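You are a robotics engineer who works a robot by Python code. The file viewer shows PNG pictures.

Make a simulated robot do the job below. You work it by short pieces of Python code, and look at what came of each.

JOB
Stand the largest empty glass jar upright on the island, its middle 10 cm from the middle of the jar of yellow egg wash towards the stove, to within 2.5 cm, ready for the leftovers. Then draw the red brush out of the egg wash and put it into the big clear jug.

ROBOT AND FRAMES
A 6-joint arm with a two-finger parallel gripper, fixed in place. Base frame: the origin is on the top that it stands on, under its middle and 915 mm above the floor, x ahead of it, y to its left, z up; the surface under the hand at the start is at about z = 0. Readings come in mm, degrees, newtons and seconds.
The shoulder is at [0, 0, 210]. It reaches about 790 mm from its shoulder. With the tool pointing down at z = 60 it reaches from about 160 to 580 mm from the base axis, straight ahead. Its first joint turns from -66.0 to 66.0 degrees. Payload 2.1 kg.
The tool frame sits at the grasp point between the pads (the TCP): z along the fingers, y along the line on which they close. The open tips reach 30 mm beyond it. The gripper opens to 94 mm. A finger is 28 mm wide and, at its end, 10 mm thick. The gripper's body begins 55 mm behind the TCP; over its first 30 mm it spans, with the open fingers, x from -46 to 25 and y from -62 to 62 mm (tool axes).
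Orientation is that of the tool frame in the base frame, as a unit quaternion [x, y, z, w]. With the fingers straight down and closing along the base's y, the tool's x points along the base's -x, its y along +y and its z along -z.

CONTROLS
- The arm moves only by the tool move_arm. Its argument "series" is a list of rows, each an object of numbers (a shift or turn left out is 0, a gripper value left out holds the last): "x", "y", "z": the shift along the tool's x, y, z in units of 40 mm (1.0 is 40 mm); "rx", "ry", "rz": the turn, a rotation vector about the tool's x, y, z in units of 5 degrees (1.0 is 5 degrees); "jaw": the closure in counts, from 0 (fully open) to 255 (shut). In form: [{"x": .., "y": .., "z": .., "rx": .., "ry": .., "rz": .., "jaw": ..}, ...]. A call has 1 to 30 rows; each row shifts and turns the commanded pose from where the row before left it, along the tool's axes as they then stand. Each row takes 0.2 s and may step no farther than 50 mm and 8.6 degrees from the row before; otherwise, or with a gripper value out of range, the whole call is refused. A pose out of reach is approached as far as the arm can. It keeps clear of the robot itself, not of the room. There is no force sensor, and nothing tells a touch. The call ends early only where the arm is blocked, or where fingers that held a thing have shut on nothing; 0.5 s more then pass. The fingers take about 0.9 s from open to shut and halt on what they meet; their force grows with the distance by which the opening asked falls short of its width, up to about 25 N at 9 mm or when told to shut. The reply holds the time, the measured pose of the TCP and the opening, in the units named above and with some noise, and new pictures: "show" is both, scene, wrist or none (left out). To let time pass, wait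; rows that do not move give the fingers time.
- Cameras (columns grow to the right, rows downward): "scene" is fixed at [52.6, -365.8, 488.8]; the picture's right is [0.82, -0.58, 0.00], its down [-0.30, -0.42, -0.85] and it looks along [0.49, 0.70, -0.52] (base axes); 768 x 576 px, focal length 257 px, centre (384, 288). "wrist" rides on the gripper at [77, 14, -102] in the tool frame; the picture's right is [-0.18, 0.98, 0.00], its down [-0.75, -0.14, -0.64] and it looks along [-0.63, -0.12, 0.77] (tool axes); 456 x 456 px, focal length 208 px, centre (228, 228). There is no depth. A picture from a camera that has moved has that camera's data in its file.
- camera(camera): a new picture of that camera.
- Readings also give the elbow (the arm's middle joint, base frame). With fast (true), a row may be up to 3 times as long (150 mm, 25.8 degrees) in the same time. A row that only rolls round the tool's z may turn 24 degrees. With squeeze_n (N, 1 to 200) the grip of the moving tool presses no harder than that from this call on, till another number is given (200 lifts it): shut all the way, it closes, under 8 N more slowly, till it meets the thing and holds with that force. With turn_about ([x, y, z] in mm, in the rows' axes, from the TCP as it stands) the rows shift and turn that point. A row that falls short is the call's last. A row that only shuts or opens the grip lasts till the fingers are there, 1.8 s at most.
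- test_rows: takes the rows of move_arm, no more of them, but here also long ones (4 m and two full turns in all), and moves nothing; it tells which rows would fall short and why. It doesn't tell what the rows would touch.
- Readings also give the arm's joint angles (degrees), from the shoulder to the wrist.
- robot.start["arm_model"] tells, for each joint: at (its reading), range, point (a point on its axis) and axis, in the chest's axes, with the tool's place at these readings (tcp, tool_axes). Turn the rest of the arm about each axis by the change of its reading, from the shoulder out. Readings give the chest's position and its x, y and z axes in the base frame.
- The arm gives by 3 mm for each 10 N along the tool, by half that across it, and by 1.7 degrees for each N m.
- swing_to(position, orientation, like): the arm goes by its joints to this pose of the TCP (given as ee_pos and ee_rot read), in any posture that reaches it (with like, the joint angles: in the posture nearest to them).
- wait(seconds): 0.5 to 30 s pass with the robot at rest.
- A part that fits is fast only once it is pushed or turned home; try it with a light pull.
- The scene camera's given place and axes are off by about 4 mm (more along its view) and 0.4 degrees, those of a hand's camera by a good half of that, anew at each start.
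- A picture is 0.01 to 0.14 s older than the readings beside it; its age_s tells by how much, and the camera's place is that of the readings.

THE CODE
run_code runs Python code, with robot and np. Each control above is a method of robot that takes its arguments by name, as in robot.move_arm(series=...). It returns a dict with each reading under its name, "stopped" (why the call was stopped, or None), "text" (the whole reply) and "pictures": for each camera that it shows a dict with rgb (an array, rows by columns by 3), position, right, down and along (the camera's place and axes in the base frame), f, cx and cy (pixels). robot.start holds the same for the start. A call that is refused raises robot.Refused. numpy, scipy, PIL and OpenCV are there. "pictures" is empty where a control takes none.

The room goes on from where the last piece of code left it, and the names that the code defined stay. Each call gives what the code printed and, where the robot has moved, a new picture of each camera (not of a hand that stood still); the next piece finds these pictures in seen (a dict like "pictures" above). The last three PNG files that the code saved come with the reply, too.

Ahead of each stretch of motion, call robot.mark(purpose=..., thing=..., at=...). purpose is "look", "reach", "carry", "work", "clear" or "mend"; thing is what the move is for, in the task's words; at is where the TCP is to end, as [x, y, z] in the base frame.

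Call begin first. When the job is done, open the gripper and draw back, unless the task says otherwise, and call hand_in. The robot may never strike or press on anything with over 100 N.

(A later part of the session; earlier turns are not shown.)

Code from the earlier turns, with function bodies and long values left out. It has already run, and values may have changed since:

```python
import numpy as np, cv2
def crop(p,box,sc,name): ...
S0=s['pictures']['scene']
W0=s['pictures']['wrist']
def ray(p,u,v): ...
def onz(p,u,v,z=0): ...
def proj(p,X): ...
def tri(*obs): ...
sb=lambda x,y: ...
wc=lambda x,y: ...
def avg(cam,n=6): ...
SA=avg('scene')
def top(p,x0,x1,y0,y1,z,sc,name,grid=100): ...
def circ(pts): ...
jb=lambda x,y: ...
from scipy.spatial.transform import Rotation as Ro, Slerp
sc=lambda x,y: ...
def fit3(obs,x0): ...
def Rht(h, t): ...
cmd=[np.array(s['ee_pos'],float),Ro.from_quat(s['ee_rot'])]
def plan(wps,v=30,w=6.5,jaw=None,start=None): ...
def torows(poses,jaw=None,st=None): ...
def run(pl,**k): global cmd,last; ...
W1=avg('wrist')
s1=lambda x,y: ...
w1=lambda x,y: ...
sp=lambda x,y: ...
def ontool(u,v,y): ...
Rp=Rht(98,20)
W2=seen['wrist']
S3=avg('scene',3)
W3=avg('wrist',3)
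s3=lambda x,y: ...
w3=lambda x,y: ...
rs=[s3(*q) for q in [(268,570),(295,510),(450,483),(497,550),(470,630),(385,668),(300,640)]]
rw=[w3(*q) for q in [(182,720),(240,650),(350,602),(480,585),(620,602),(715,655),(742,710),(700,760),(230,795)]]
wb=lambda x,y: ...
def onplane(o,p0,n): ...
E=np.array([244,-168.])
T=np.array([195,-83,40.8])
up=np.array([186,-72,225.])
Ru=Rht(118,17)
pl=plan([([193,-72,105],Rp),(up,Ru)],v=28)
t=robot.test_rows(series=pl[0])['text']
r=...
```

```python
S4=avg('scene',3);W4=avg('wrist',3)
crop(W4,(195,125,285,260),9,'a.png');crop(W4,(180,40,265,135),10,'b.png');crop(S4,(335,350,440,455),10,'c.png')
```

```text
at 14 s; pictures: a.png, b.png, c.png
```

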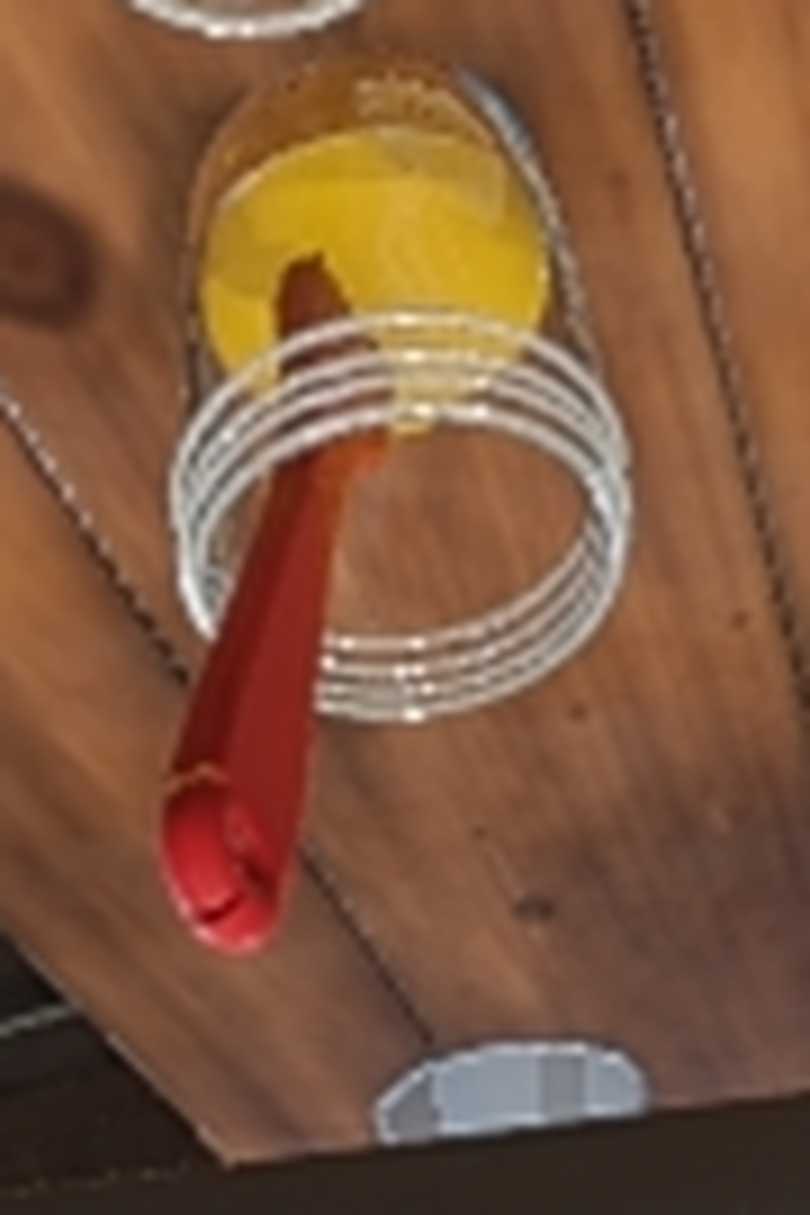

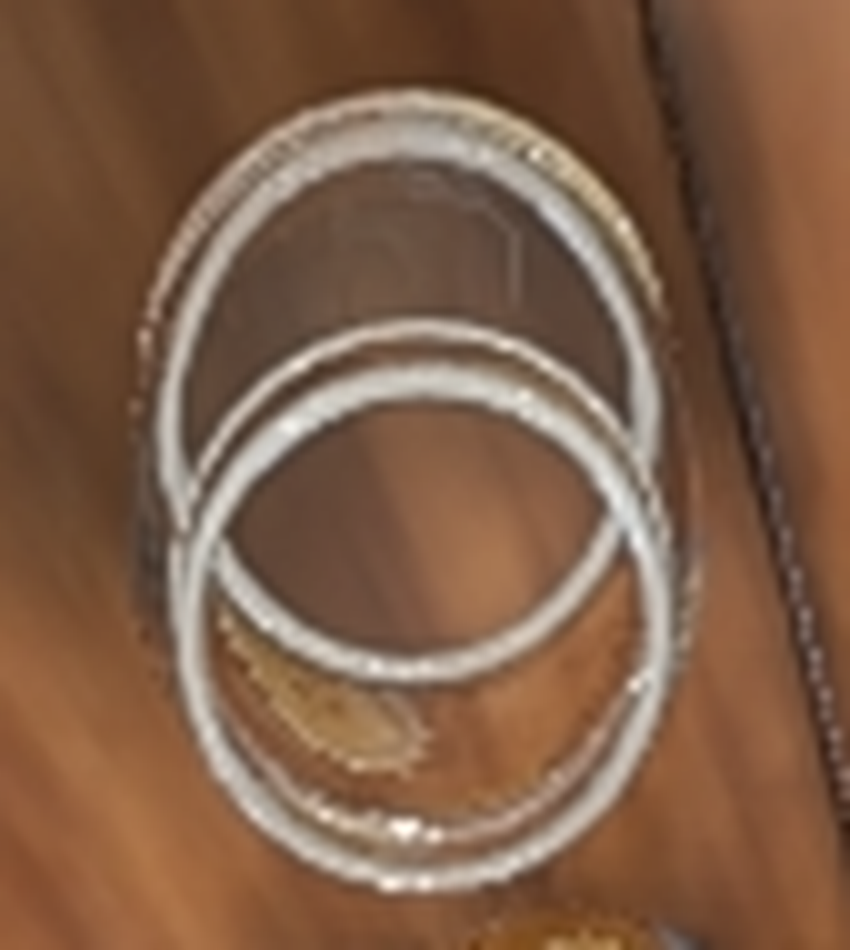

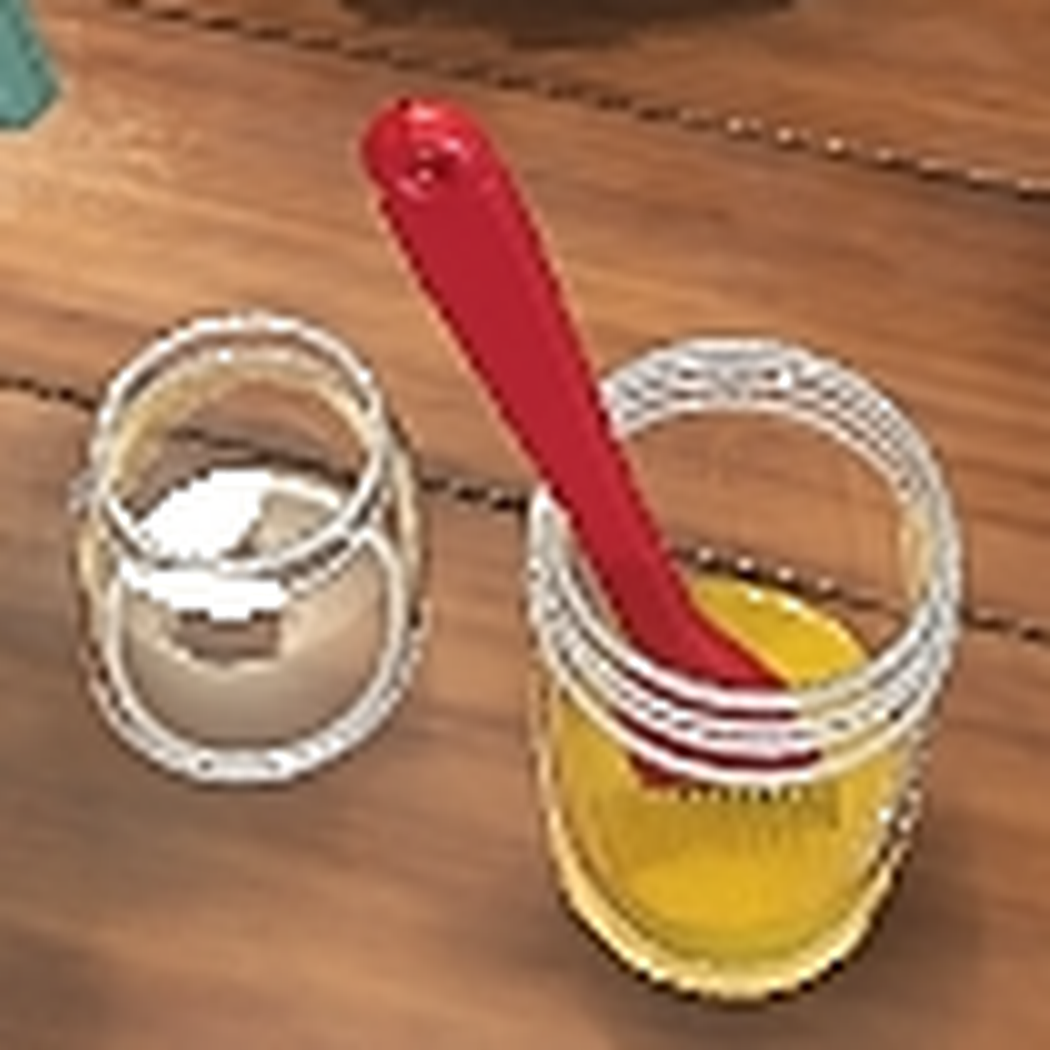

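```python
wa=lambda x,y:(W4,195+x/9,125+y/9);wj=lambda x,y:(W4,180+x/10,40+y/10);s4=lambda x,y:(S4,335+x/10,350+y/10)
js=[s4(*q) for q in [(102,440),(150,362),(250,322),(340,360),(382,440),(335,530),(220,568),(130,525)]]
jw=[wj(*q) for q in [(190,630),(230,490),(320,405),(425,380),(560,430),(640,550),(658,670),(580,825),(410,882),(250,805)]]
es=[s4(*q) for q in [(543,500),(640,370),(740,345),(860,385),(935,480),(945,570),(880,665),(760,702),(640,670),(570,595)]]
ew=[wa(*q) for q in [(188,590),(235,480),(330,425),(420,410),(540,435),(612,510),(600,620),(520,690),(410,715),(325,708)]]
J=fit3(js+jw,[195,-81,58,27]);Ee=fit3(es+ew,[244,-168,95,33]);print(J,Ee)
d=J[0][:2]-Ee[0][:2];print(np.linalg.norm(d),np.degrees(np.arctan2(d[1],d[0])))
print('end',tri(s4(405,108),wa(212,915)),tri(s4(405,108),wa(212,915),wc(755,240)))
print('endcentre',tri(s4(430,160),wa(220,865)),tri(s4(430,160),wa(220,865),wc(715,255)))
print('cornerL',tri(sc(430,915),wb(348,436),wc(408,288),wa(303,265)))
print('cornerR',tri(sc(628,885),wb(550,535),wc(325,420),wa(365,445)))
def pln(a,b):
    o,d=ray(*a);_,e=ray(*b);n=np.cross(d,e);n/=np.linalg.norm(n);return n,n@o
PL=[pln(s4(430,160),s4(640,600)),pln(wa(235,800),wa(308,480)),pln(wc(715,255),wc(460,338)),pln(wb(210,965),wb(290,780))]
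A=np.array([q[0] for q in PL]);b=np.array([q[1] for q in PL]);pts=[]
for z in (30,100,160,190):
    x=np.linalg.lstsq(A[:,:2],b-A[:,2]*z,rcond=None)[0];pts.append(np.r_[x,z]);print(z,x,A@np.r_[x,z]-b)
ax=pts[-1]-pts[0];ax/=np.linalg.norm(ax);print(ax,np.degrees(np.arctan2(ax[1],ax[0])),np.degrees(np.arccos(ax[2])))
print('jug',[onz(*wa(*q),3) for q in [(378,1120),(440,1062),(530,1043),(610,1055),(648,1095)]],circ([onz(*wa(*q),3) for q in [(378,1120),(440,1062),(530,1043),(610,1055),(648,1095)]]))
```

```text
(array([193.9 , -82.08,  60.26,  26.27]), array([-0.8, -0.3,  1.6,  0.6,  1.7,  0.8, -0.4, -1.4,  0.3,  0.8,  1. ,
        0.6, -0.4, -1.6, -1.3, -0.8, -0.7,  0.3])) (array([ 245.15, -166.52,   93.98,   33.76]), array([-0.6, -0.3,  1.7,  2.4,  2.1,  1.8,  0.1, -1.1, -1.2, -1.7,  2.4,
        2.1,  1.1,  0.1, -1.3, -2.6, -2.2, -0.9, -1.2, -0.6]))
98.77588026230465 121.25754753707083
end (array([ 200.6, -131.6,  188.2]), [array([-1. ,  0.9]), array([1.9, 1.1])]) (array([ 199.6, -133.6,  187.6]), [array([-0.8,  2.3]), array([0.4, 1.5]), array([2. , 1.7])])
endcentre (array([ 202.7, -135.1,  178.8]), [array([-1. ,  0.9]), array([1.8, 1. ])]) (array([ 202. , -136.7,  178.3]), [array([-0.8,  2. ]), array([0.6, 1.3]), array([1.6, 1.2])])
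cornerL (array([ 229. , -162.8,   25.1]), [array([-0.5,  0.3]), array([-0.6,  0.8]), array([-0.7,  1.4]), array([ 0.2, -1. ])])
cornerR (array([ 249.9, -184.6,   38.8]), [array([-1.4,  1.8]), array([0.5, 2.4]), array([-0.2,  1.1]), array([ 1.8, -1.7])])
30 [ 240.02 -168.51] [2.02 1.72 0.38 0.92]
100 [ 222.03 -157.6 ] [ 1.28  0.68 -0.18  0.57]
160 [ 206.6  -148.24] [ 0.65 -0.2  -0.65  0.26]
190 [ 198.88 -143.57] [ 0.34 -0.64 -0.89  0.11]
[-0.25  0.15  0.96] 148.77802745539887 16.73491029967983
jug [array([ 368.03, -500.11,    3.  ]), array([ 373.98, -457.77,    3.  ]), array([ 397.93, -439.8 ,    3.  ]), array([ 427.07, -441.19,    3.  ]), array([ 452.25, -463.46,    3.  ])] (array([ 411.23, -484.17,   45.96]), np.float64(0.36178738587285153))
at 14 s; pictures: none, as the robot has not moved
```

```python
Rb=Rht(137,17);B=np.array([202.5,-140,176.])
robot.mark(purpose="reach",thing="red brush",at=B.tolist())
pl=plan([(B-Rb.apply([0,0,22]),Rb)],v=22,jaw=70)
t=robot.test_rows(series=pl[0])['text'];print(t)
if t.startswith('every'): r=run(pl)
S5=avg('scene',2);W5=avg('wrist',2)
crop(W5,(140,100,320,280),6,'a.png');crop(S5,(310,280,450,455),6,'b.png')
```

```text
every row is in reach
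time: 15.8
ee_pos: [197.0, -135.5, 197.7]
ee_rot: [0.361, 0.921, -0.054, 0.137]
width: 67.9
joint angles: [31.9, -41.7, 0.0, 92.6, -3.3, 73.5, 11.5]
elbow: [-140.2, 89.7, 397.6]
joints allow a turn about the tool's z of: [160.0, -180.0]
chest position: [-0.7, -0.2, 210.6]
chest axes: [[1.0, 0.0, 0.0], [0.0, 1.0, 0.0], [0.0, 0.0, 1.0]]
err [-0.8   0.11  0.66] [-0.02  0.07 -0.19] None
at 16 s; pictures: scene, wrist, a.png, b.png
```

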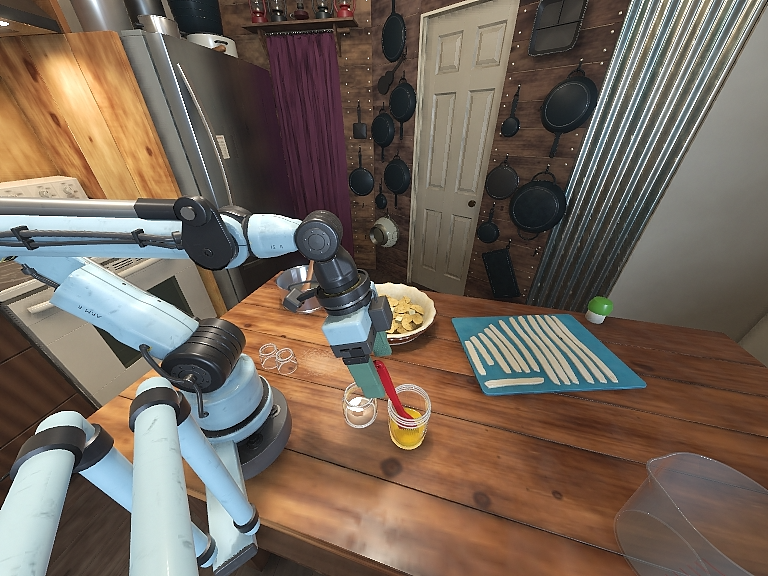

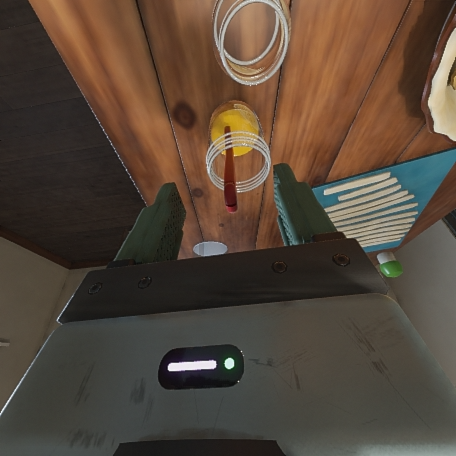

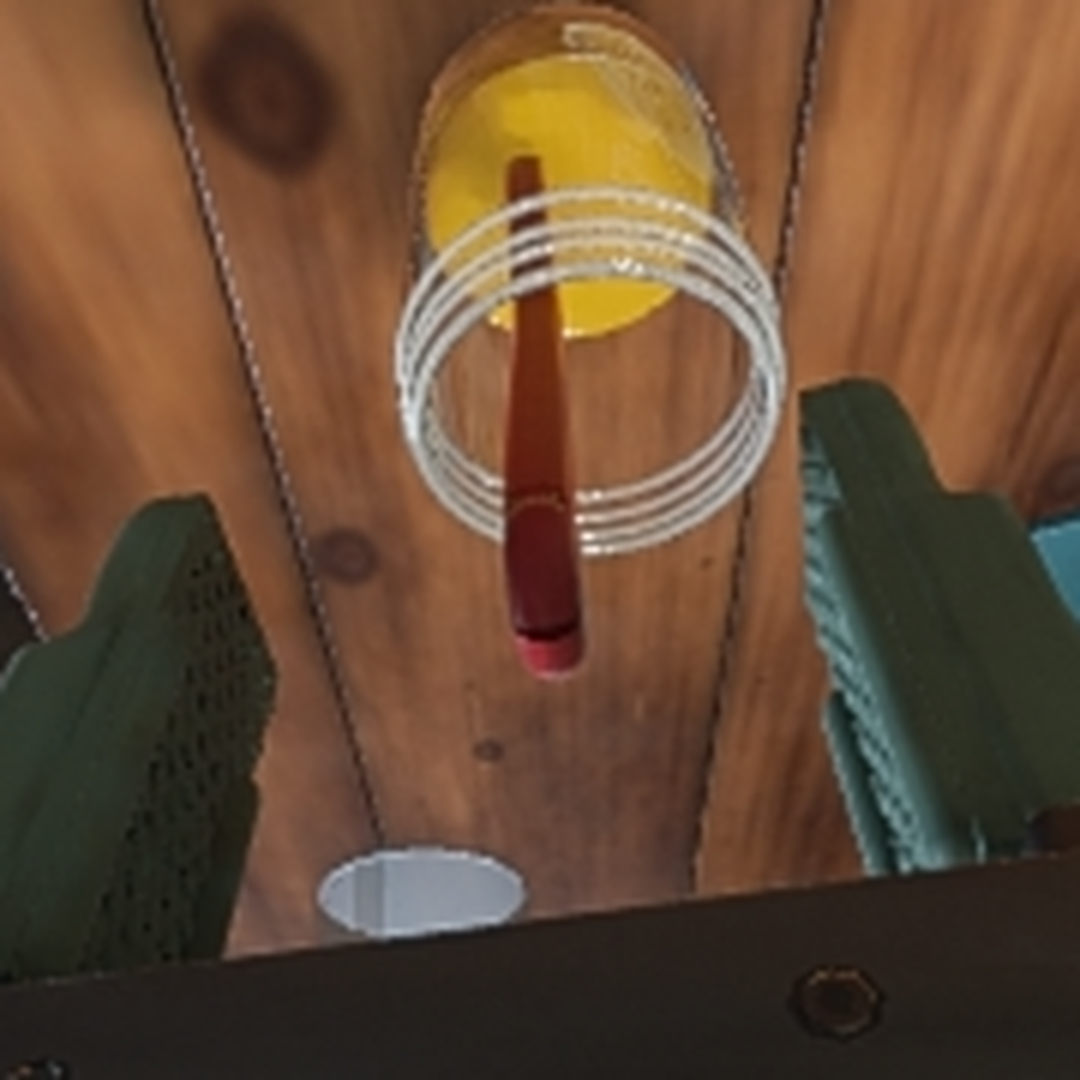

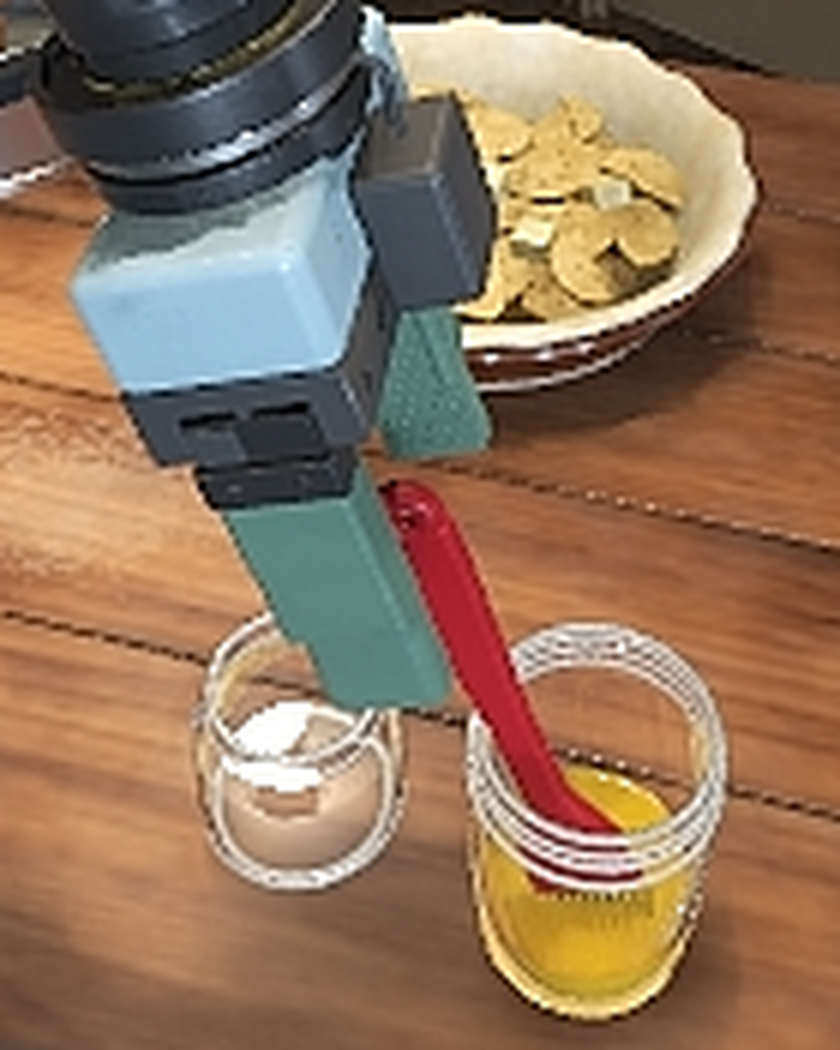

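```python
w5=lambda x,y:(W5,140+x/6,100+y/6);s5=lambda x,y:(S5,310+x/6,280+y/6)
Pm=np.array(last['ee_pos']);Rm=Ro.from_quat(last['ee_rot']);tl=lambda X:Rm.inv().apply(X-Pm)
for n,o in dict(end_s5=[s4(405,108),w5(545,635)],end_45=[wa(212,915),w5(545,635)],end_all=[s4(405,108),wa(212,915),w5(545,635)],cL=[wb(348,436),wa(303,265),w5(525,165),sc(430,915)],fingL=[s5(330,705),w5(160,500)],fingR=[s5(392,458),w5(803,398)]).items():
    X=tri(*o);print(n,X,tl(X[0]))
n,c=pln(w5(545,635),w5(525,165));print('plane normal',n,Rm.inv().apply(n),c-n@Pm, np.degrees(np.arctan2(n[1],n[0])))
print([ (proj(W5,Pm+Rm.apply(q))-[140,100])*6 for q in ([14,-34,30],[14,34,30],[0,0,10],[0,0,170])])
PL2=[PL[0],(n,c),PL[3]];A=np.array([q[0] for q in PL2]);b=np.array([q[1] for q in PL2])
for z in (30,100,160,190):
    x=np.linalg.lstsq(A[:,:2],b-A[:,2]*z,rcond=None)[0];print(z,x,A@np.r_[x,z]-b,tl(np.r_[x,z]))
jq=[w5(*q) for q in [(320,897),(350,862),(420,848),(490,860),(525,893),(490,925),(420,937),(350,927)]]
js_=[jb(*q) for q in [(215,650),(235,580),(300,541),(410,561),(550,650),(680,778),(770,920),(275,820),(350,930)]]
for z in(2,5,8):print(z,circ([onz(*o,z) for o in jq]),circ([onz(*o,z) for o in js_]))
print('knot',onz(S0,557.5,495),onz(*w5(487,750)),onz(*wa(533,908)),onz(W0,559/3,559/3))
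```

```text
end_s5 (array([ 200.6, -132.3,  188.7]), [array([-0.7,  1. ]), array([2.3, 1.8])]) [2.17 4.8  8.74]
end_45 (array([ 199.3, -133.1,  186.7]), [array([0.2, 0.5]), array([-0.2, -0.7])]) [ 3.15  3.33 10.54]
end_all (array([ 200. , -132.1,  188.1]), [array([-1.1,  1.3]), array([1.2, 1.2]), array([1.8, 0.5])]) [2.9  4.54 9.15]
cL (array([ 229.9, -163.5,   25.2]), [array([0.3, 1. ]), array([ 0.6, -0.5]), array([-0. , -0.7]), array([0.1, 0.3])]) [  8.95   1.91 177.59]
fingL (array([ 165. , -160.3,  163.6]), [array([ 0.1, -0.1]), array([-0.2, -0.1])]) [ 16.27 -39.92  30.71]
fingR (array([ 217.7, -105.8,  165.5]), [array([-0.6,  0.8]), array([2. , 1.6])]) [14.15 35.87 29.33]
plane normal [0.77 0.63 0.03] [-0.14  0.99  0.01] 3.153073889828377 39.185686193062516
[array([212.45, 511.31]), array([797.07, 409.6 ]), array([518.46, 661.99]), array([523.88, 218.3 ])]
30 [ 238.38 -171.73] [2.8  1.55 2.23] [ -3.75   1.63 176.44]
100 [ 222.65 -157.15] [0.8  0.44 0.64] [ -3.62   1.61 103.23]
160 [ 209.17 -144.64] [-0.91 -0.5  -0.73] [-3.51  1.58 40.48]
190 [ 202.43 -138.39] [-1.77 -0.98 -1.41] [-3.45  1.57  9.1 ]
2 (array([ 412.59, -484.73,   45.37]), np.float64(2.3368302127687173)) (array([ 419.12, -493.18,   48.79]), np.float64(0.7790074906782678))
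5 (array([ 409.48, -479.95,   44.87]), np.float64(2.310913426059777)) (array([ 416.86, -492.39,   48.49]), np.float64(0.7742067050282486))
8 (array([ 406.37, -475.18,   44.36]), np.float64(2.284996639527627)) (array([ 414.6 , -491.61,   48.19]), np.float64(0.7694059192655729))
knot [ 377.12 -379.82    0.  ] [ 370.59 -373.63    0.  ] [ 369.13 -372.16    0.  ] [ 370.97 -375.86    0.  ]
at 16 s; pictures: none, as the robot has not moved
```

```python
B=cmd[0]+cmd[1].apply([.5,2.5,24]);Rb=Rht(133,17);print(B)
robot.mark(purpose="reach",thing="red brush",at=B.tolist())
rows,poses=plan([(B,Rb)],v=15,jaw=130)
rows.append({'jaw':255})
r=run((rows,poses),squeeze_n=20)
S6=avg('scene',2);W6=avg('wrist',2)
crop(W6,(140,80,320,280),5,'a.png');crop(S6,(310,280,450,455),6,'b.png')
```

```text
[ 204.28 -138.24  173.94]
time: 18.2
ee_pos: [203.9, -137.6, 173.3]
ee_rot: [0.394, 0.907, -0.059, 0.134]
width: 11.7
joint angles: [30.1, -38.2, 0.0, 100.5, -5.1, 74.0, 17.6]
elbow: [-136.9, 75.1, 409.1]
joints allow a turn about the tool's z of: [150.0, -190.0]
chest position: [-0.7, -0.2, 210.6]
chest axes: [[1.0, 0.0, 0.0], [0.0, 1.0, 0.0], [0.0, 0.0, 1.0]]
err [-0.38  0.64 -0.64] [ 0.07  0.16 -0.05] None
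at 18 s; pictures: scene, wrist, a.png, b.png
```

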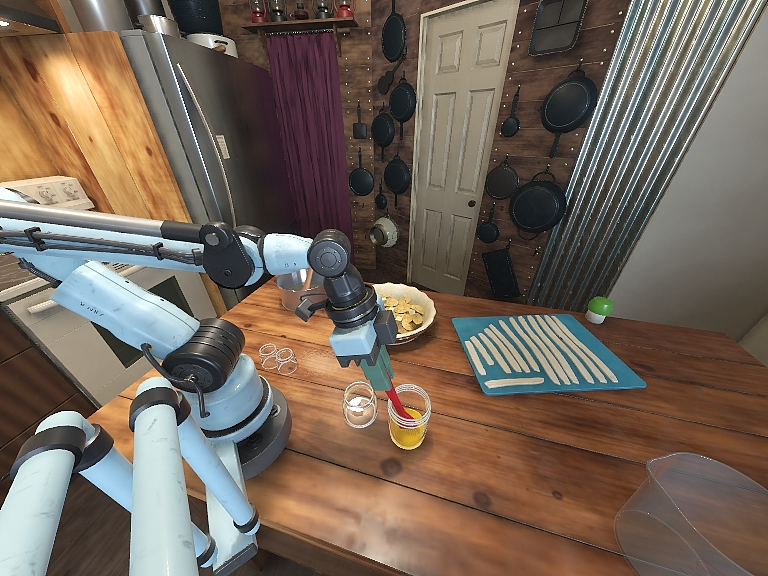

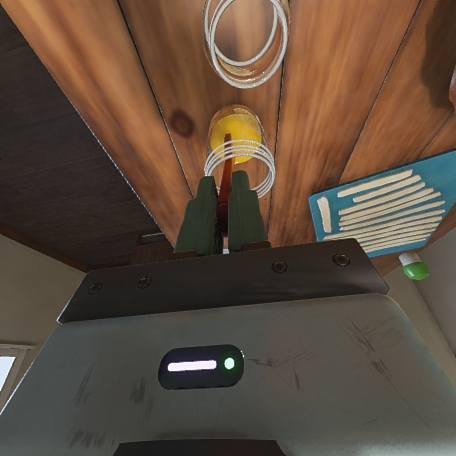

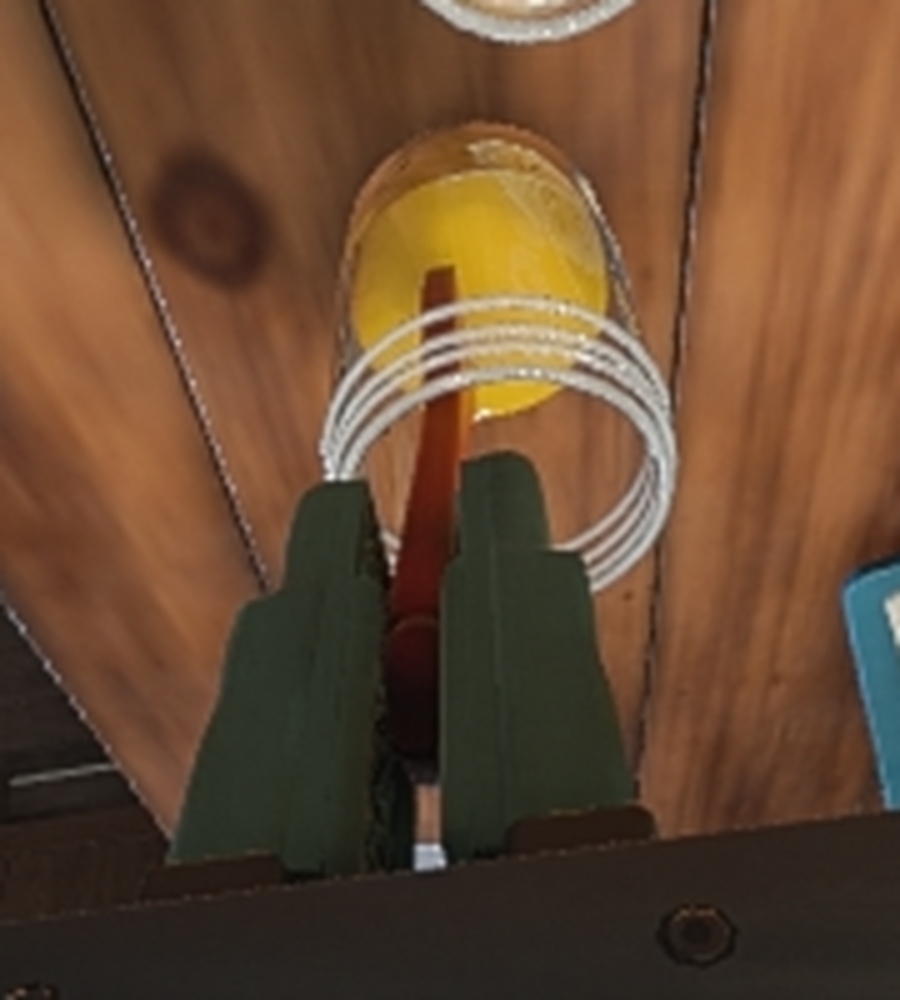

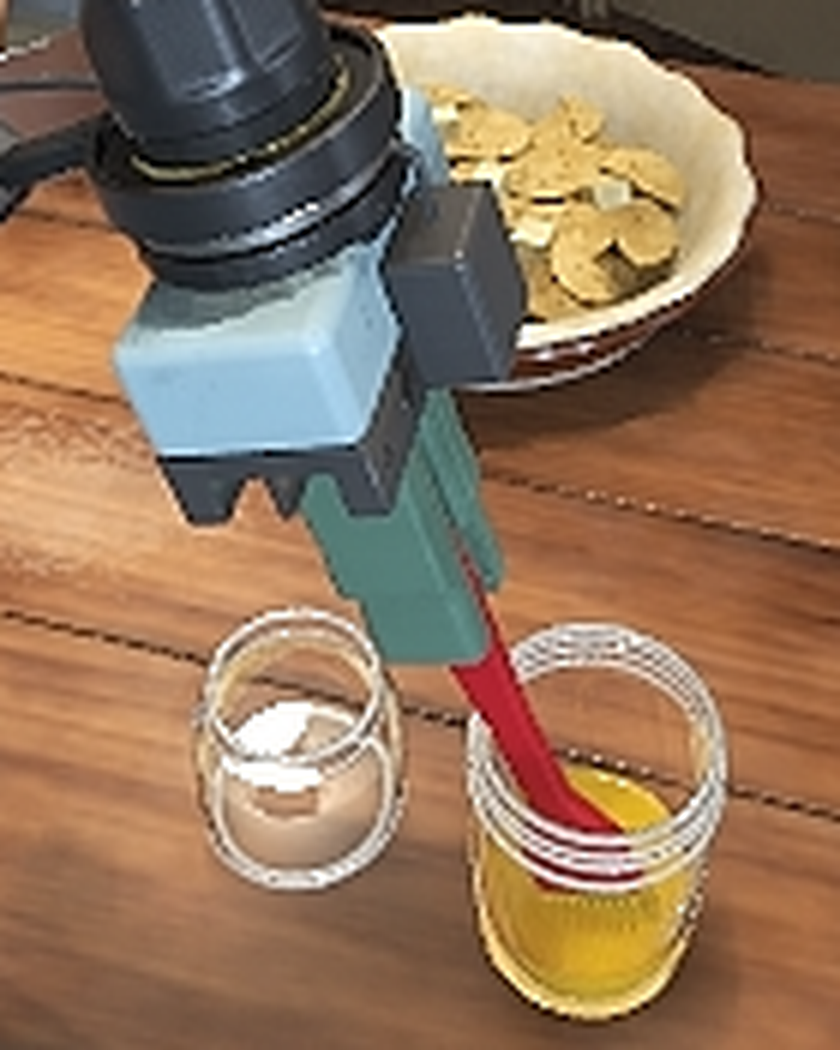

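```python
L=B+[2,6,118]
robot.mark(purpose="carry",thing="red brush",at=L.tolist())
pl=plan([(B+[2.5,5,40],Rb),(L,Rb)],v=18)
t=robot.test_rows(series=pl[0])['text'];print(t)
if t.startswith('every'): r=run(pl)
S7=avg('scene',2);W7=avg('wrist',2)
crop(W7,(160,70,300,240),6,'a.png');crop(S7,(330,270,450,455),6,'b.png')
```

```text
every row is in reach
time: 20.1
ee_pos: [206.0, -131.0, 291.4]
ee_rot: [0.394, 0.907, -0.059, 0.134]
width: 11.6
joint angles: [28.1, -36.8, 0.0, 73.9, -5.7, 74.2, 19.7]
elbow: [-130.9, 73.1, 409.8]
joints allow a turn about the tool's z of: [150.0, -190.0]
chest position: [-0.7, -0.2, 210.6]
chest axes: [[1.0, 0.0, 0.0], [0.0, 1.0, 0.0], [0.0, 0.0, 1.0]]
err [-0.28  1.24 -0.54] [ 0.07  0.16 -0.05] None
at 20 s; pictures: scene, wrist, a.png, b.png
```

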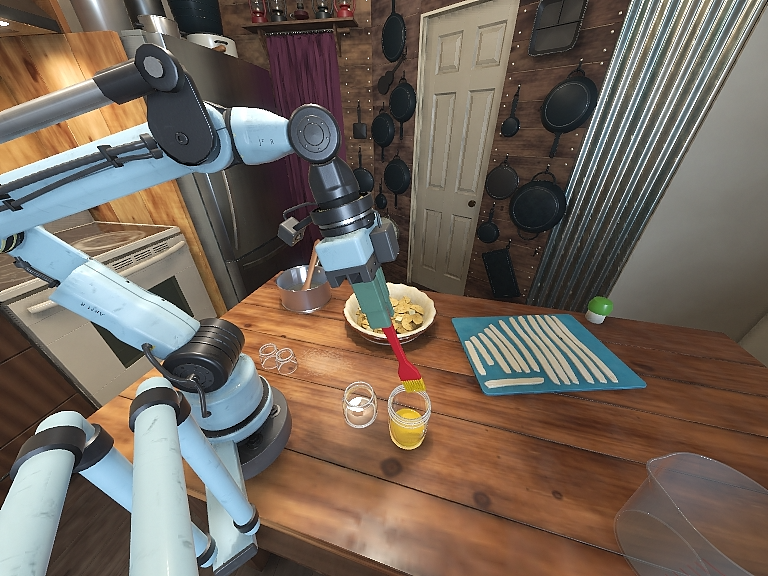

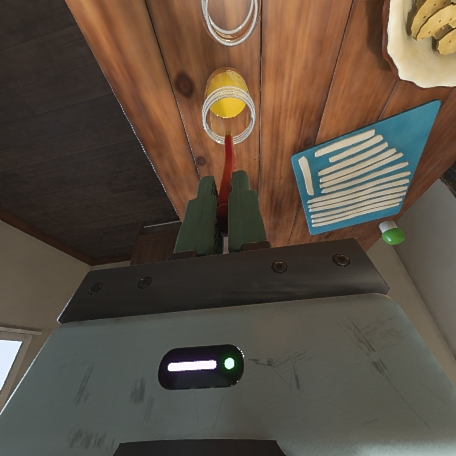

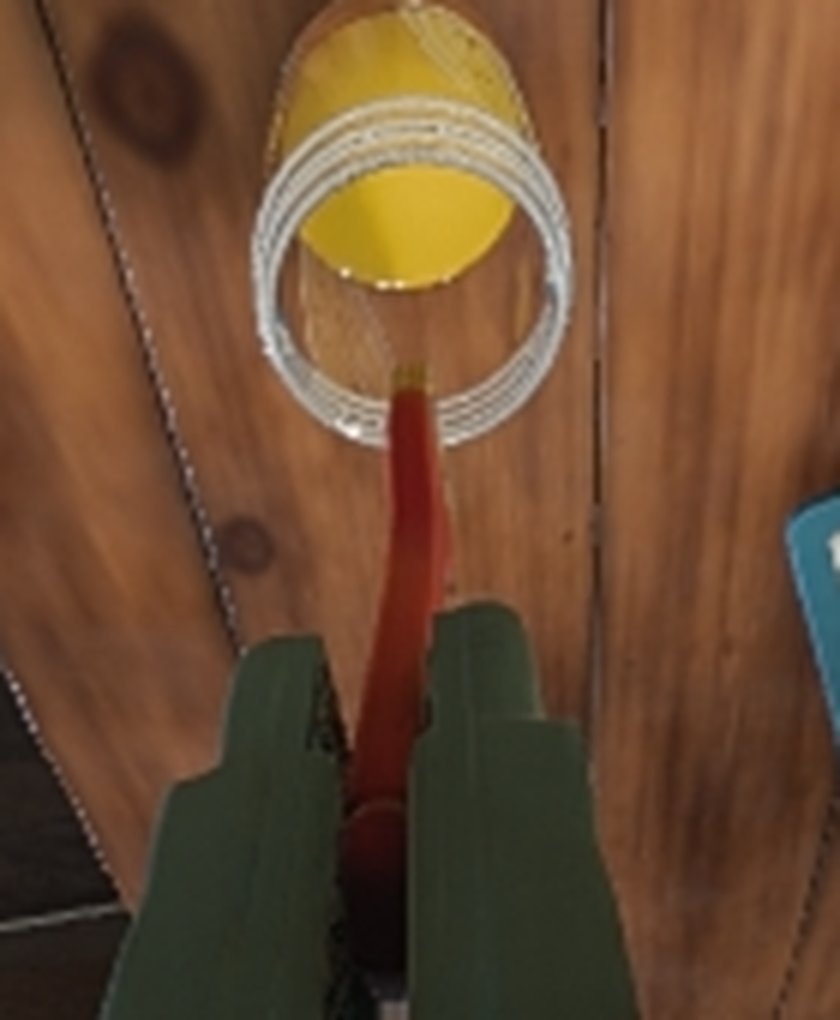

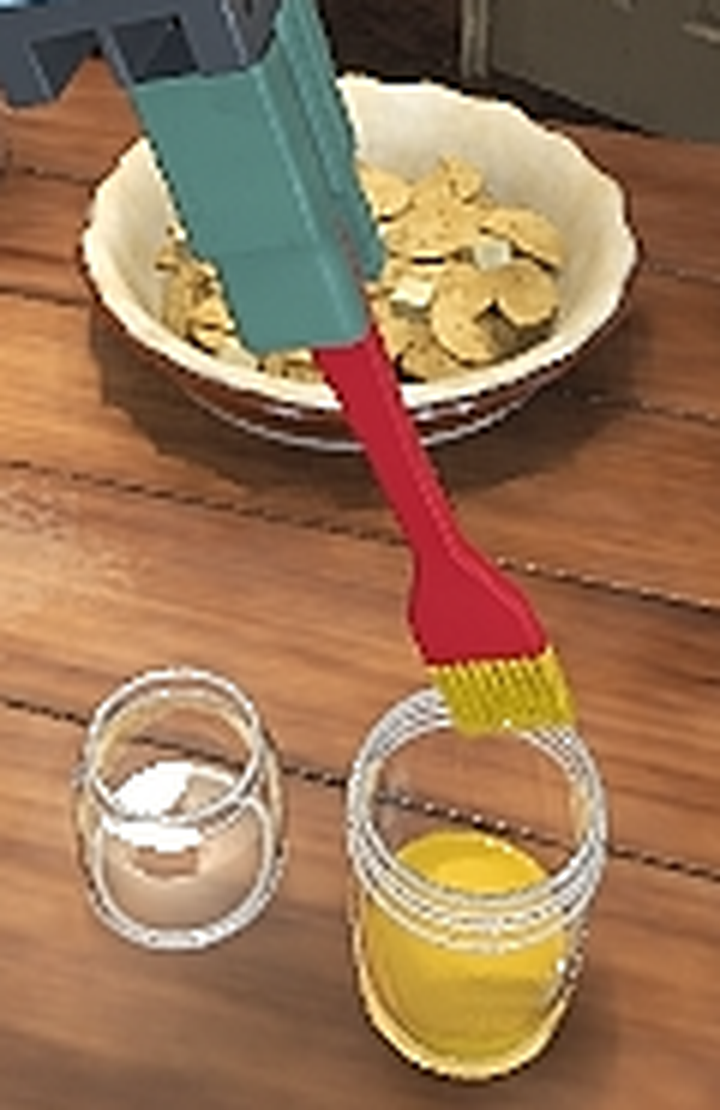

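```python
s7=lambda x,y:(S7,330+x/6,270+y/6);w7=lambda x,y:(W7,160+x/6,70+y/6)
Pm=np.array(last['ee_pos']);Rm=Ro.from_quat(last['ee_rot'])
for n,q in dict(tipL=(462,733),tipR=(575,718),hL=(428,663),hR=(550,648),neck=(435,535),hand=(345,345)).items():print(n,tl(onplane(s7(*q),Pm+Rm.apply([0,-3,0]),Rm.apply([0,1,0]))))
print([tl(onplane(s7(*q),Pm+Rm.apply([0,-16,0]),Rm.apply([0,1,0]))) for q in[(250,350),(350,342)]])
X=tri(s7(462,733),w7(400,365));print(X,tl(X[0]))
JC=np.array([415,-488.]);ej=-JC/np.linalg.norm(JC);hj=np.degrees(np.arctan2(ej[1],ej[0]));print(hj)
tip=np.array([-4,0,172.])
def bp(off,z,t):
    R=Rht(hj,t);return np.r_[JC+ej*off,z]-R.apply(tip),R
for t0 in (22,26,30,34):
    w=[bp(0,195,t0),bp(-10,100,t0-4),bp(-20,12,21)]
    print(t0,[q[0] for q in w],robot.test_rows(series=torows(w)[0])['text'])
print(np.abs(S7['rgb'][440:,600:]-SA['rgb'][440:,600:]).mean())
crop(S7,(580,420,768,576),6,'b.png')
```

```text
tipL [ -0.03  -3.   169.86]
tipR [-31.84  -3.   164.89]
hL [  2.24  -3.   142.35]
hR [-31.07  -3.   138.44]
neck [-11.46  -3.    97.28]
hand [-5.82 -3.   36.69]
[array([ 10.66, -16.  ,  25.41]), array([-12.73, -16.  ,  26.1 ])]
(array([ 239.2, -165.3,  121.4]), [array([-0.8,  0.6]), array([1. , 1.1])]) [  3.58   1.11 176.54]
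130.37816625574555
22 [array([ 370.86, -436.09,  352.98]), array([ 384.58, -452.23,  262.35]), array([ 385.61, -453.44,  171.14])] would fall short: row 1 (row 1: the arm is stretched; short by 17.0 mm and 0.0 degrees; another posture of the arm reaches the last pose)
26 [array([ 363.82, -427.82,  347.84]), array([ 377.33, -443.71,  257.98]), array([ 385.61, -453.44,  171.14])] every row is in reach
30 [array([ 357.04, -419.85,  341.96]), array([ 370.3 , -435.44,  252.84]), array([ 385.61, -453.44,  171.14])] every row is in reach
34 [array([ 350.54, -412.2 ,  335.36]), array([ 363.52, -427.47,  246.96]), array([ 385.61, -453.44,  171.14])] every row is in reach
1.1880835667600376
at 20 s; pictures: scene, wrist, b.png
```

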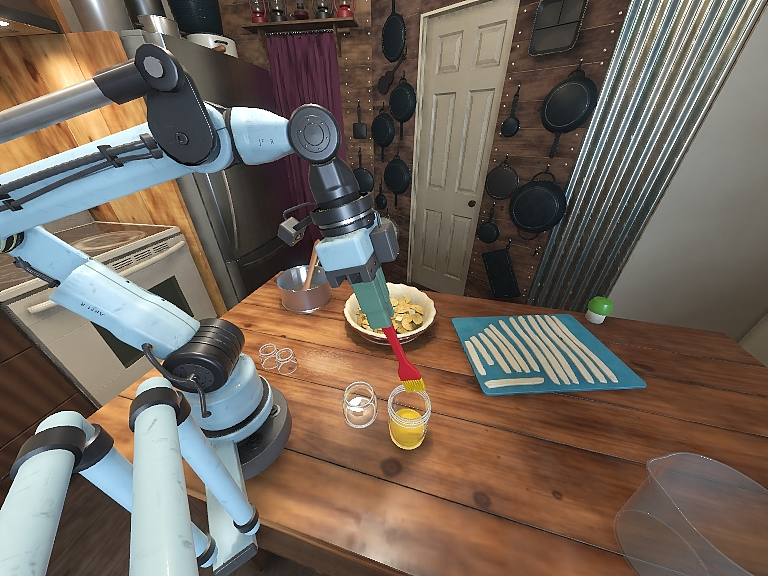

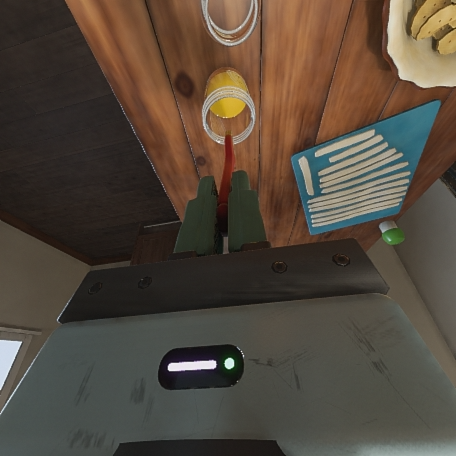

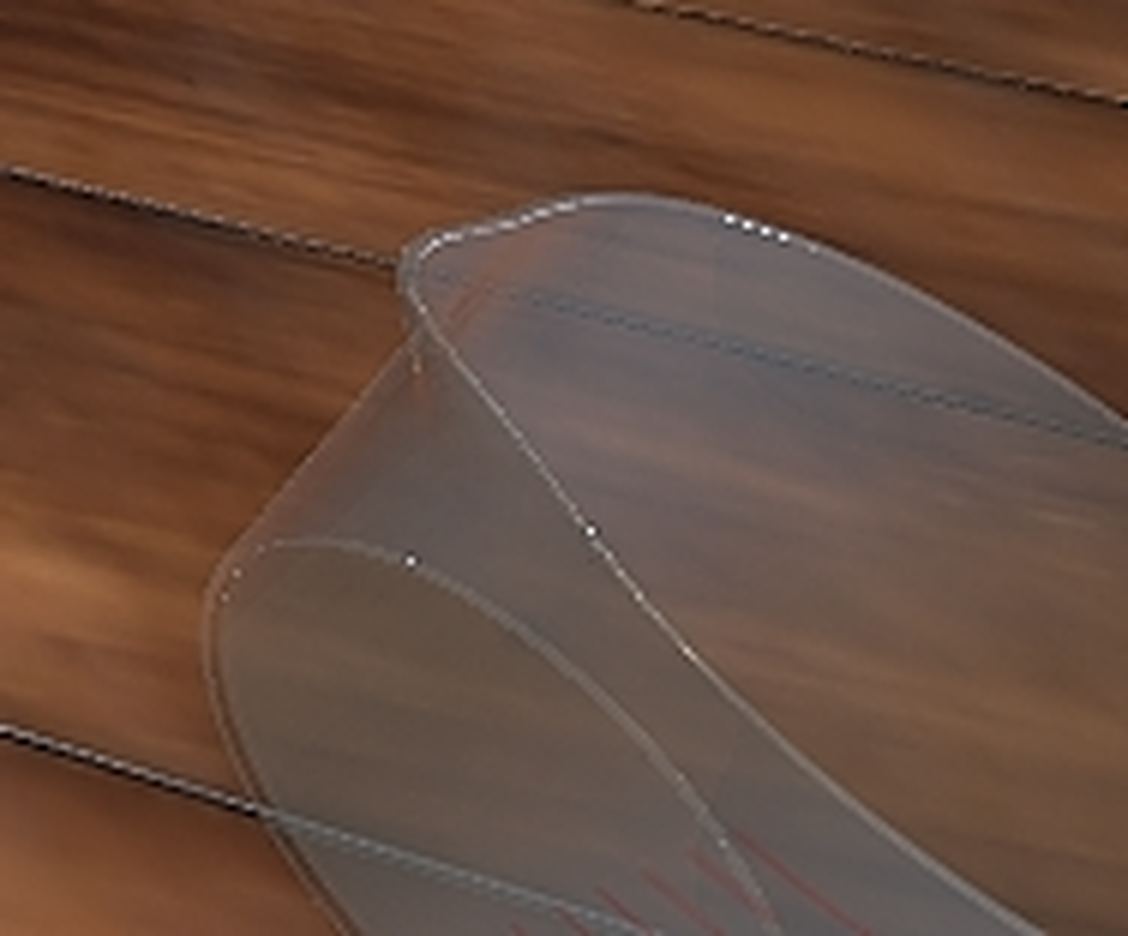

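```python
tip=np.array([-13,0,172.])
robot.wait(seconds=1.5)
A1=bp(0,190,27)
robot.mark(purpose="carry",thing="red brush",at=bp(-20,12,19)[0].tolist())
pl=plan([(bp(190,185,23)),A1],v=30)
print(np.array([q[0]+q[1].apply(tip) for q in pl[1]]))
t=robot.test_rows(series=pl[0])['text'];print(t)
if t.startswith('every'): r=run(pl)
S8=avg('scene',3);W8=avg('wrist',3)
crop(W8,(130,0,330,220),5,'a.png');crop(S8,(560,300,768,576),4,'b.png')
```

```text
[[ 250.21 -192.66  137.42]
 [ 254.   -219.69  148.88]
 [ 260.73 -250.71  161.43]
 [ 269.34 -280.82  172.16]
 [ 279.25 -309.94  180.18]
 [ 289.85 -338.02  184.63]
 [ 301.69 -364.1   185.74]
 [ 317.15 -389.23  186.65]
 [ 335.89 -413.61  187.53]
 [ 357.43 -437.18  188.37]
 [ 381.29 -459.88  189.14]
 [ 403.04 -478.45  189.72]
 [ 415.   -488.    190.  ]]
every row is in reach
time: 24.7
ee_pos: [357.0, -418.4, 335.3]
ee_rot: [0.406, 0.884, -0.097, 0.211]
width: 11.6
joint angles: [49.6, 30.4, 0.0, 70.1, 0.1, 63.1, -0.2]
elbow: [80.3, -96.4, 424.8]
joints allow a turn about the tool's z of: [170.0, -170.0]
chest position: [-0.7, -0.2, 210.6]
chest axes: [[1.0, 0.0, 0.0], [0.0, 1.0, 0.0], [0.0, 0.0, 1.0]]
err [ 0.09  1.29 -2.05] [-0.12  0.15 -0.26] None
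at 25 s; pictures: scene, wrist, a.png, b.png
```

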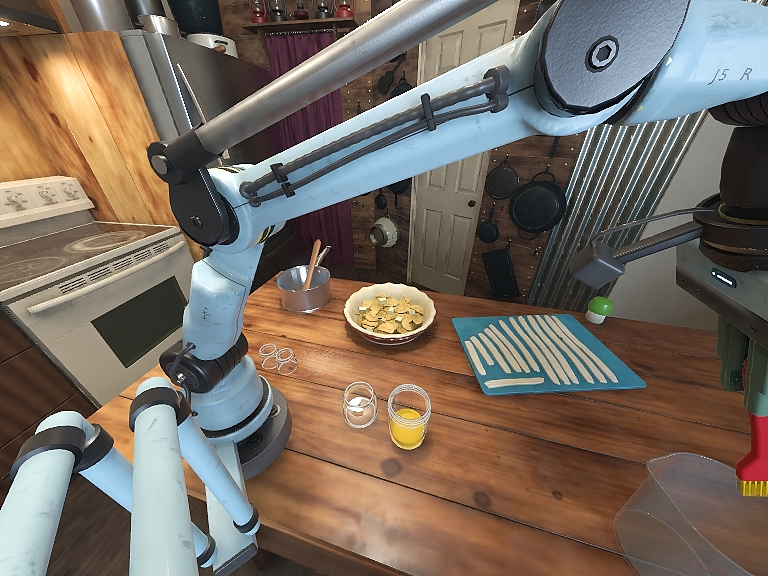

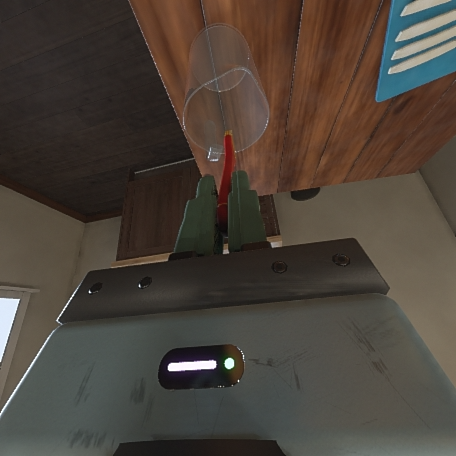

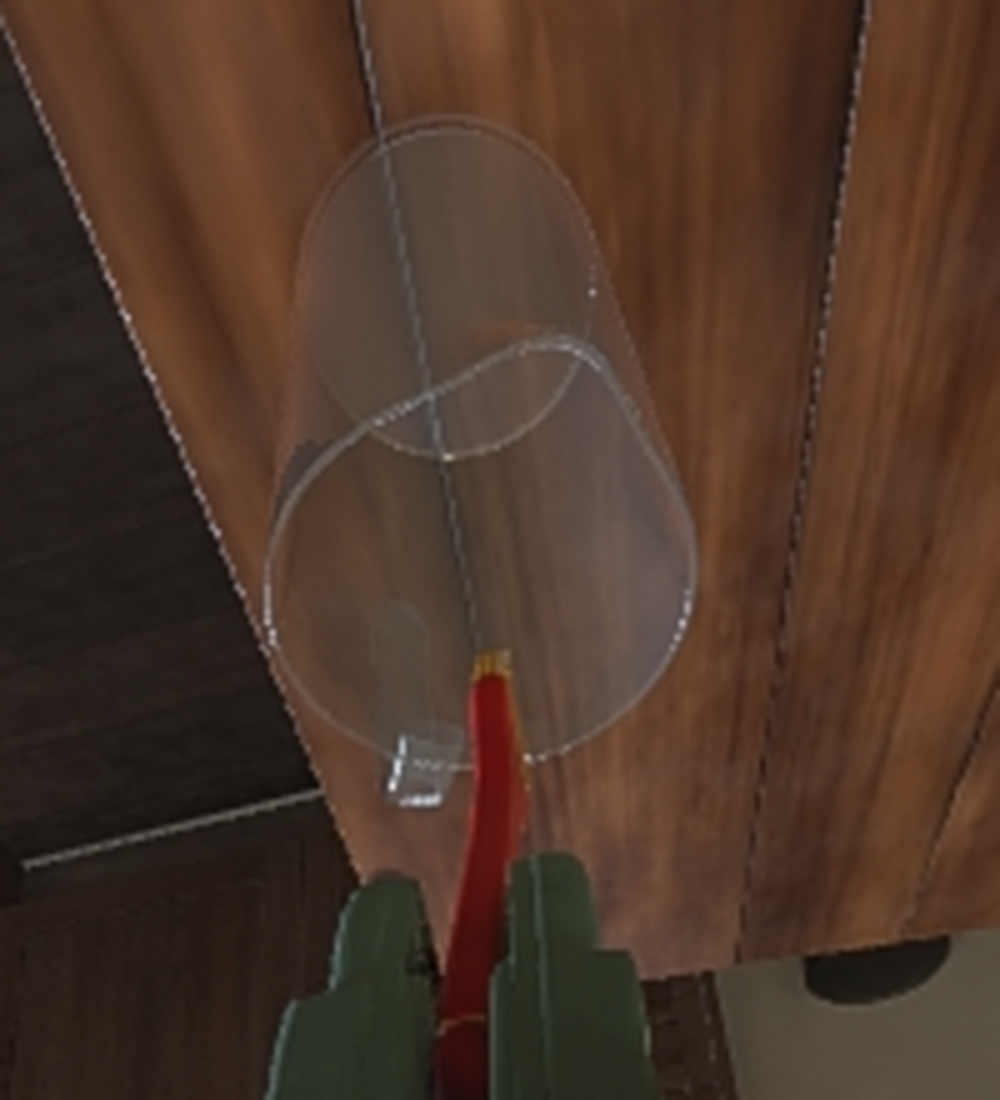

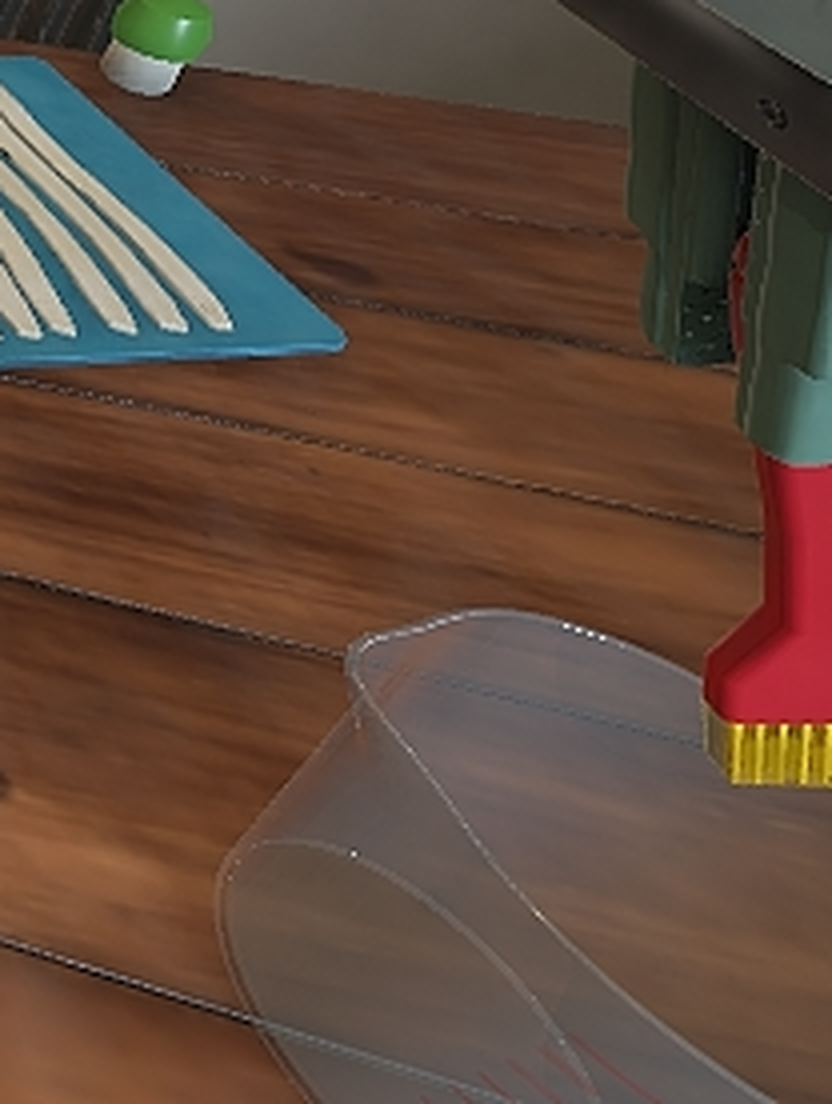

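```python
w8=lambda x,y:(W8,130+x/5,y/5)
bt=[w8(*q) for q in [(450,130),(380,148),(320,210),(320,370),(380,438),(447,458),(530,430),(580,355),(593,290),(570,200),(520,148)]]
rm=[w8(*q) for q in [(320,465),(278,535),(268,620),(300,700),(360,750),(530,760),(620,712),(685,620),(692,540)]]
print(circ([onz(*o,3) for o in bt]))
for z in(135,140,145,150,155):print(z,circ([onz(*o,z) for o in rm]))
print('spout',tri(w8(565,343),jb(405,265)))
nj=np.array([-ej[1],ej[0]])
for q in [(320,465),(370,425),(430,396),(480,368),(520,348),(565,343),(600,365),(640,420)]:
    X=onz(*w8(*q),143)[:2]-JC;print(q,X@ej,X@nj)
```

```text
(array([ 414.61, -488.94,   47.68]), np.float64(0.7039284872862552))
135 (array([ 418.36, -495.84,   60.5 ]), np.float64(1.5807408567233097))
140 (array([ 415.91, -492.46,   59.32]), np.float64(1.5499271934976306))
145 (array([ 413.46, -489.08,   58.15]), np.float64(1.5191135316572684))
150 (array([ 411.  , -485.7 ,   56.97]), np.float64(1.488299869446145))
155 (array([ 408.55, -482.32,   55.79]), np.float64(1.4574862063841607))
spout (array([ 393. , -420.4,  152.1]), [array([-0.3,  2.7]), array([-2.7, -0.6])])
(320, 465) 48.69612300090497 31.922676441992333
(370, 425) 55.13105169820753 17.917440678969907
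(430, 396) 58.44948648195826 3.0322773710999886
(480, 368) 61.89405454679527 -9.06406124035723
(520, 348) 64.08222809612215 -18.348038945211687
(565, 343) 63.05200433085049 -28.182535519719355
(600, 365) 56.992811188310284 -35.492202681782295
(640, 420) 43.06166570084142 -44.042389142877724
at 25 s; pictures: none, as the robot has not moved
```

```python
JC=np.array([414.6,-489.])
F=bp(-20,10,14);F[0][2]=175.5;print(F[0])
robot.mark(purpose="carry",thing="red brush",at=F[0].tolist())
rows,poses=plan([bp(-11,100,20.5),(F[0]+[0,0,4],F[1])],v=21)
pl=torows(poses+[F])
t=robot.test_rows(series=pl[0])['text'];print(t)
if t.startswith('every'): r=run(pl)
S9=avg('scene',2);W9=avg('wrist',2)
crop(W9,(100,50,350,280),4,'a.png');crop(S9,(560,350,768,576),4,'b.png')
```

```text
[ 392.43 -462.93  175.5 ]
every row is in reach
time: 27.2
ee_pos: [392.4, -461.3, 174.2]
ee_rot: [0.415, 0.902, -0.051, 0.109]
width: 11.6
joint angles: [49.7, 56.7, 0.0, 86.0, 0.0, 76.1, -0.2]
elbow: [136.2, -161.2, 346.7]
joints allow a turn about the tool's z of: [170.0, -170.0]
chest position: [-0.7, -0.2, 210.6]
chest axes: [[1.0, 0.0, 0.0], [0.0, 1.0, 0.0], [0.0, 0.0, 1.0]]
err [-0.03  1.63 -1.3 ] [ 0.04  0.18 -0.21] None
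at 27 s; pictures: scene, wrist, a.png, b.png
```

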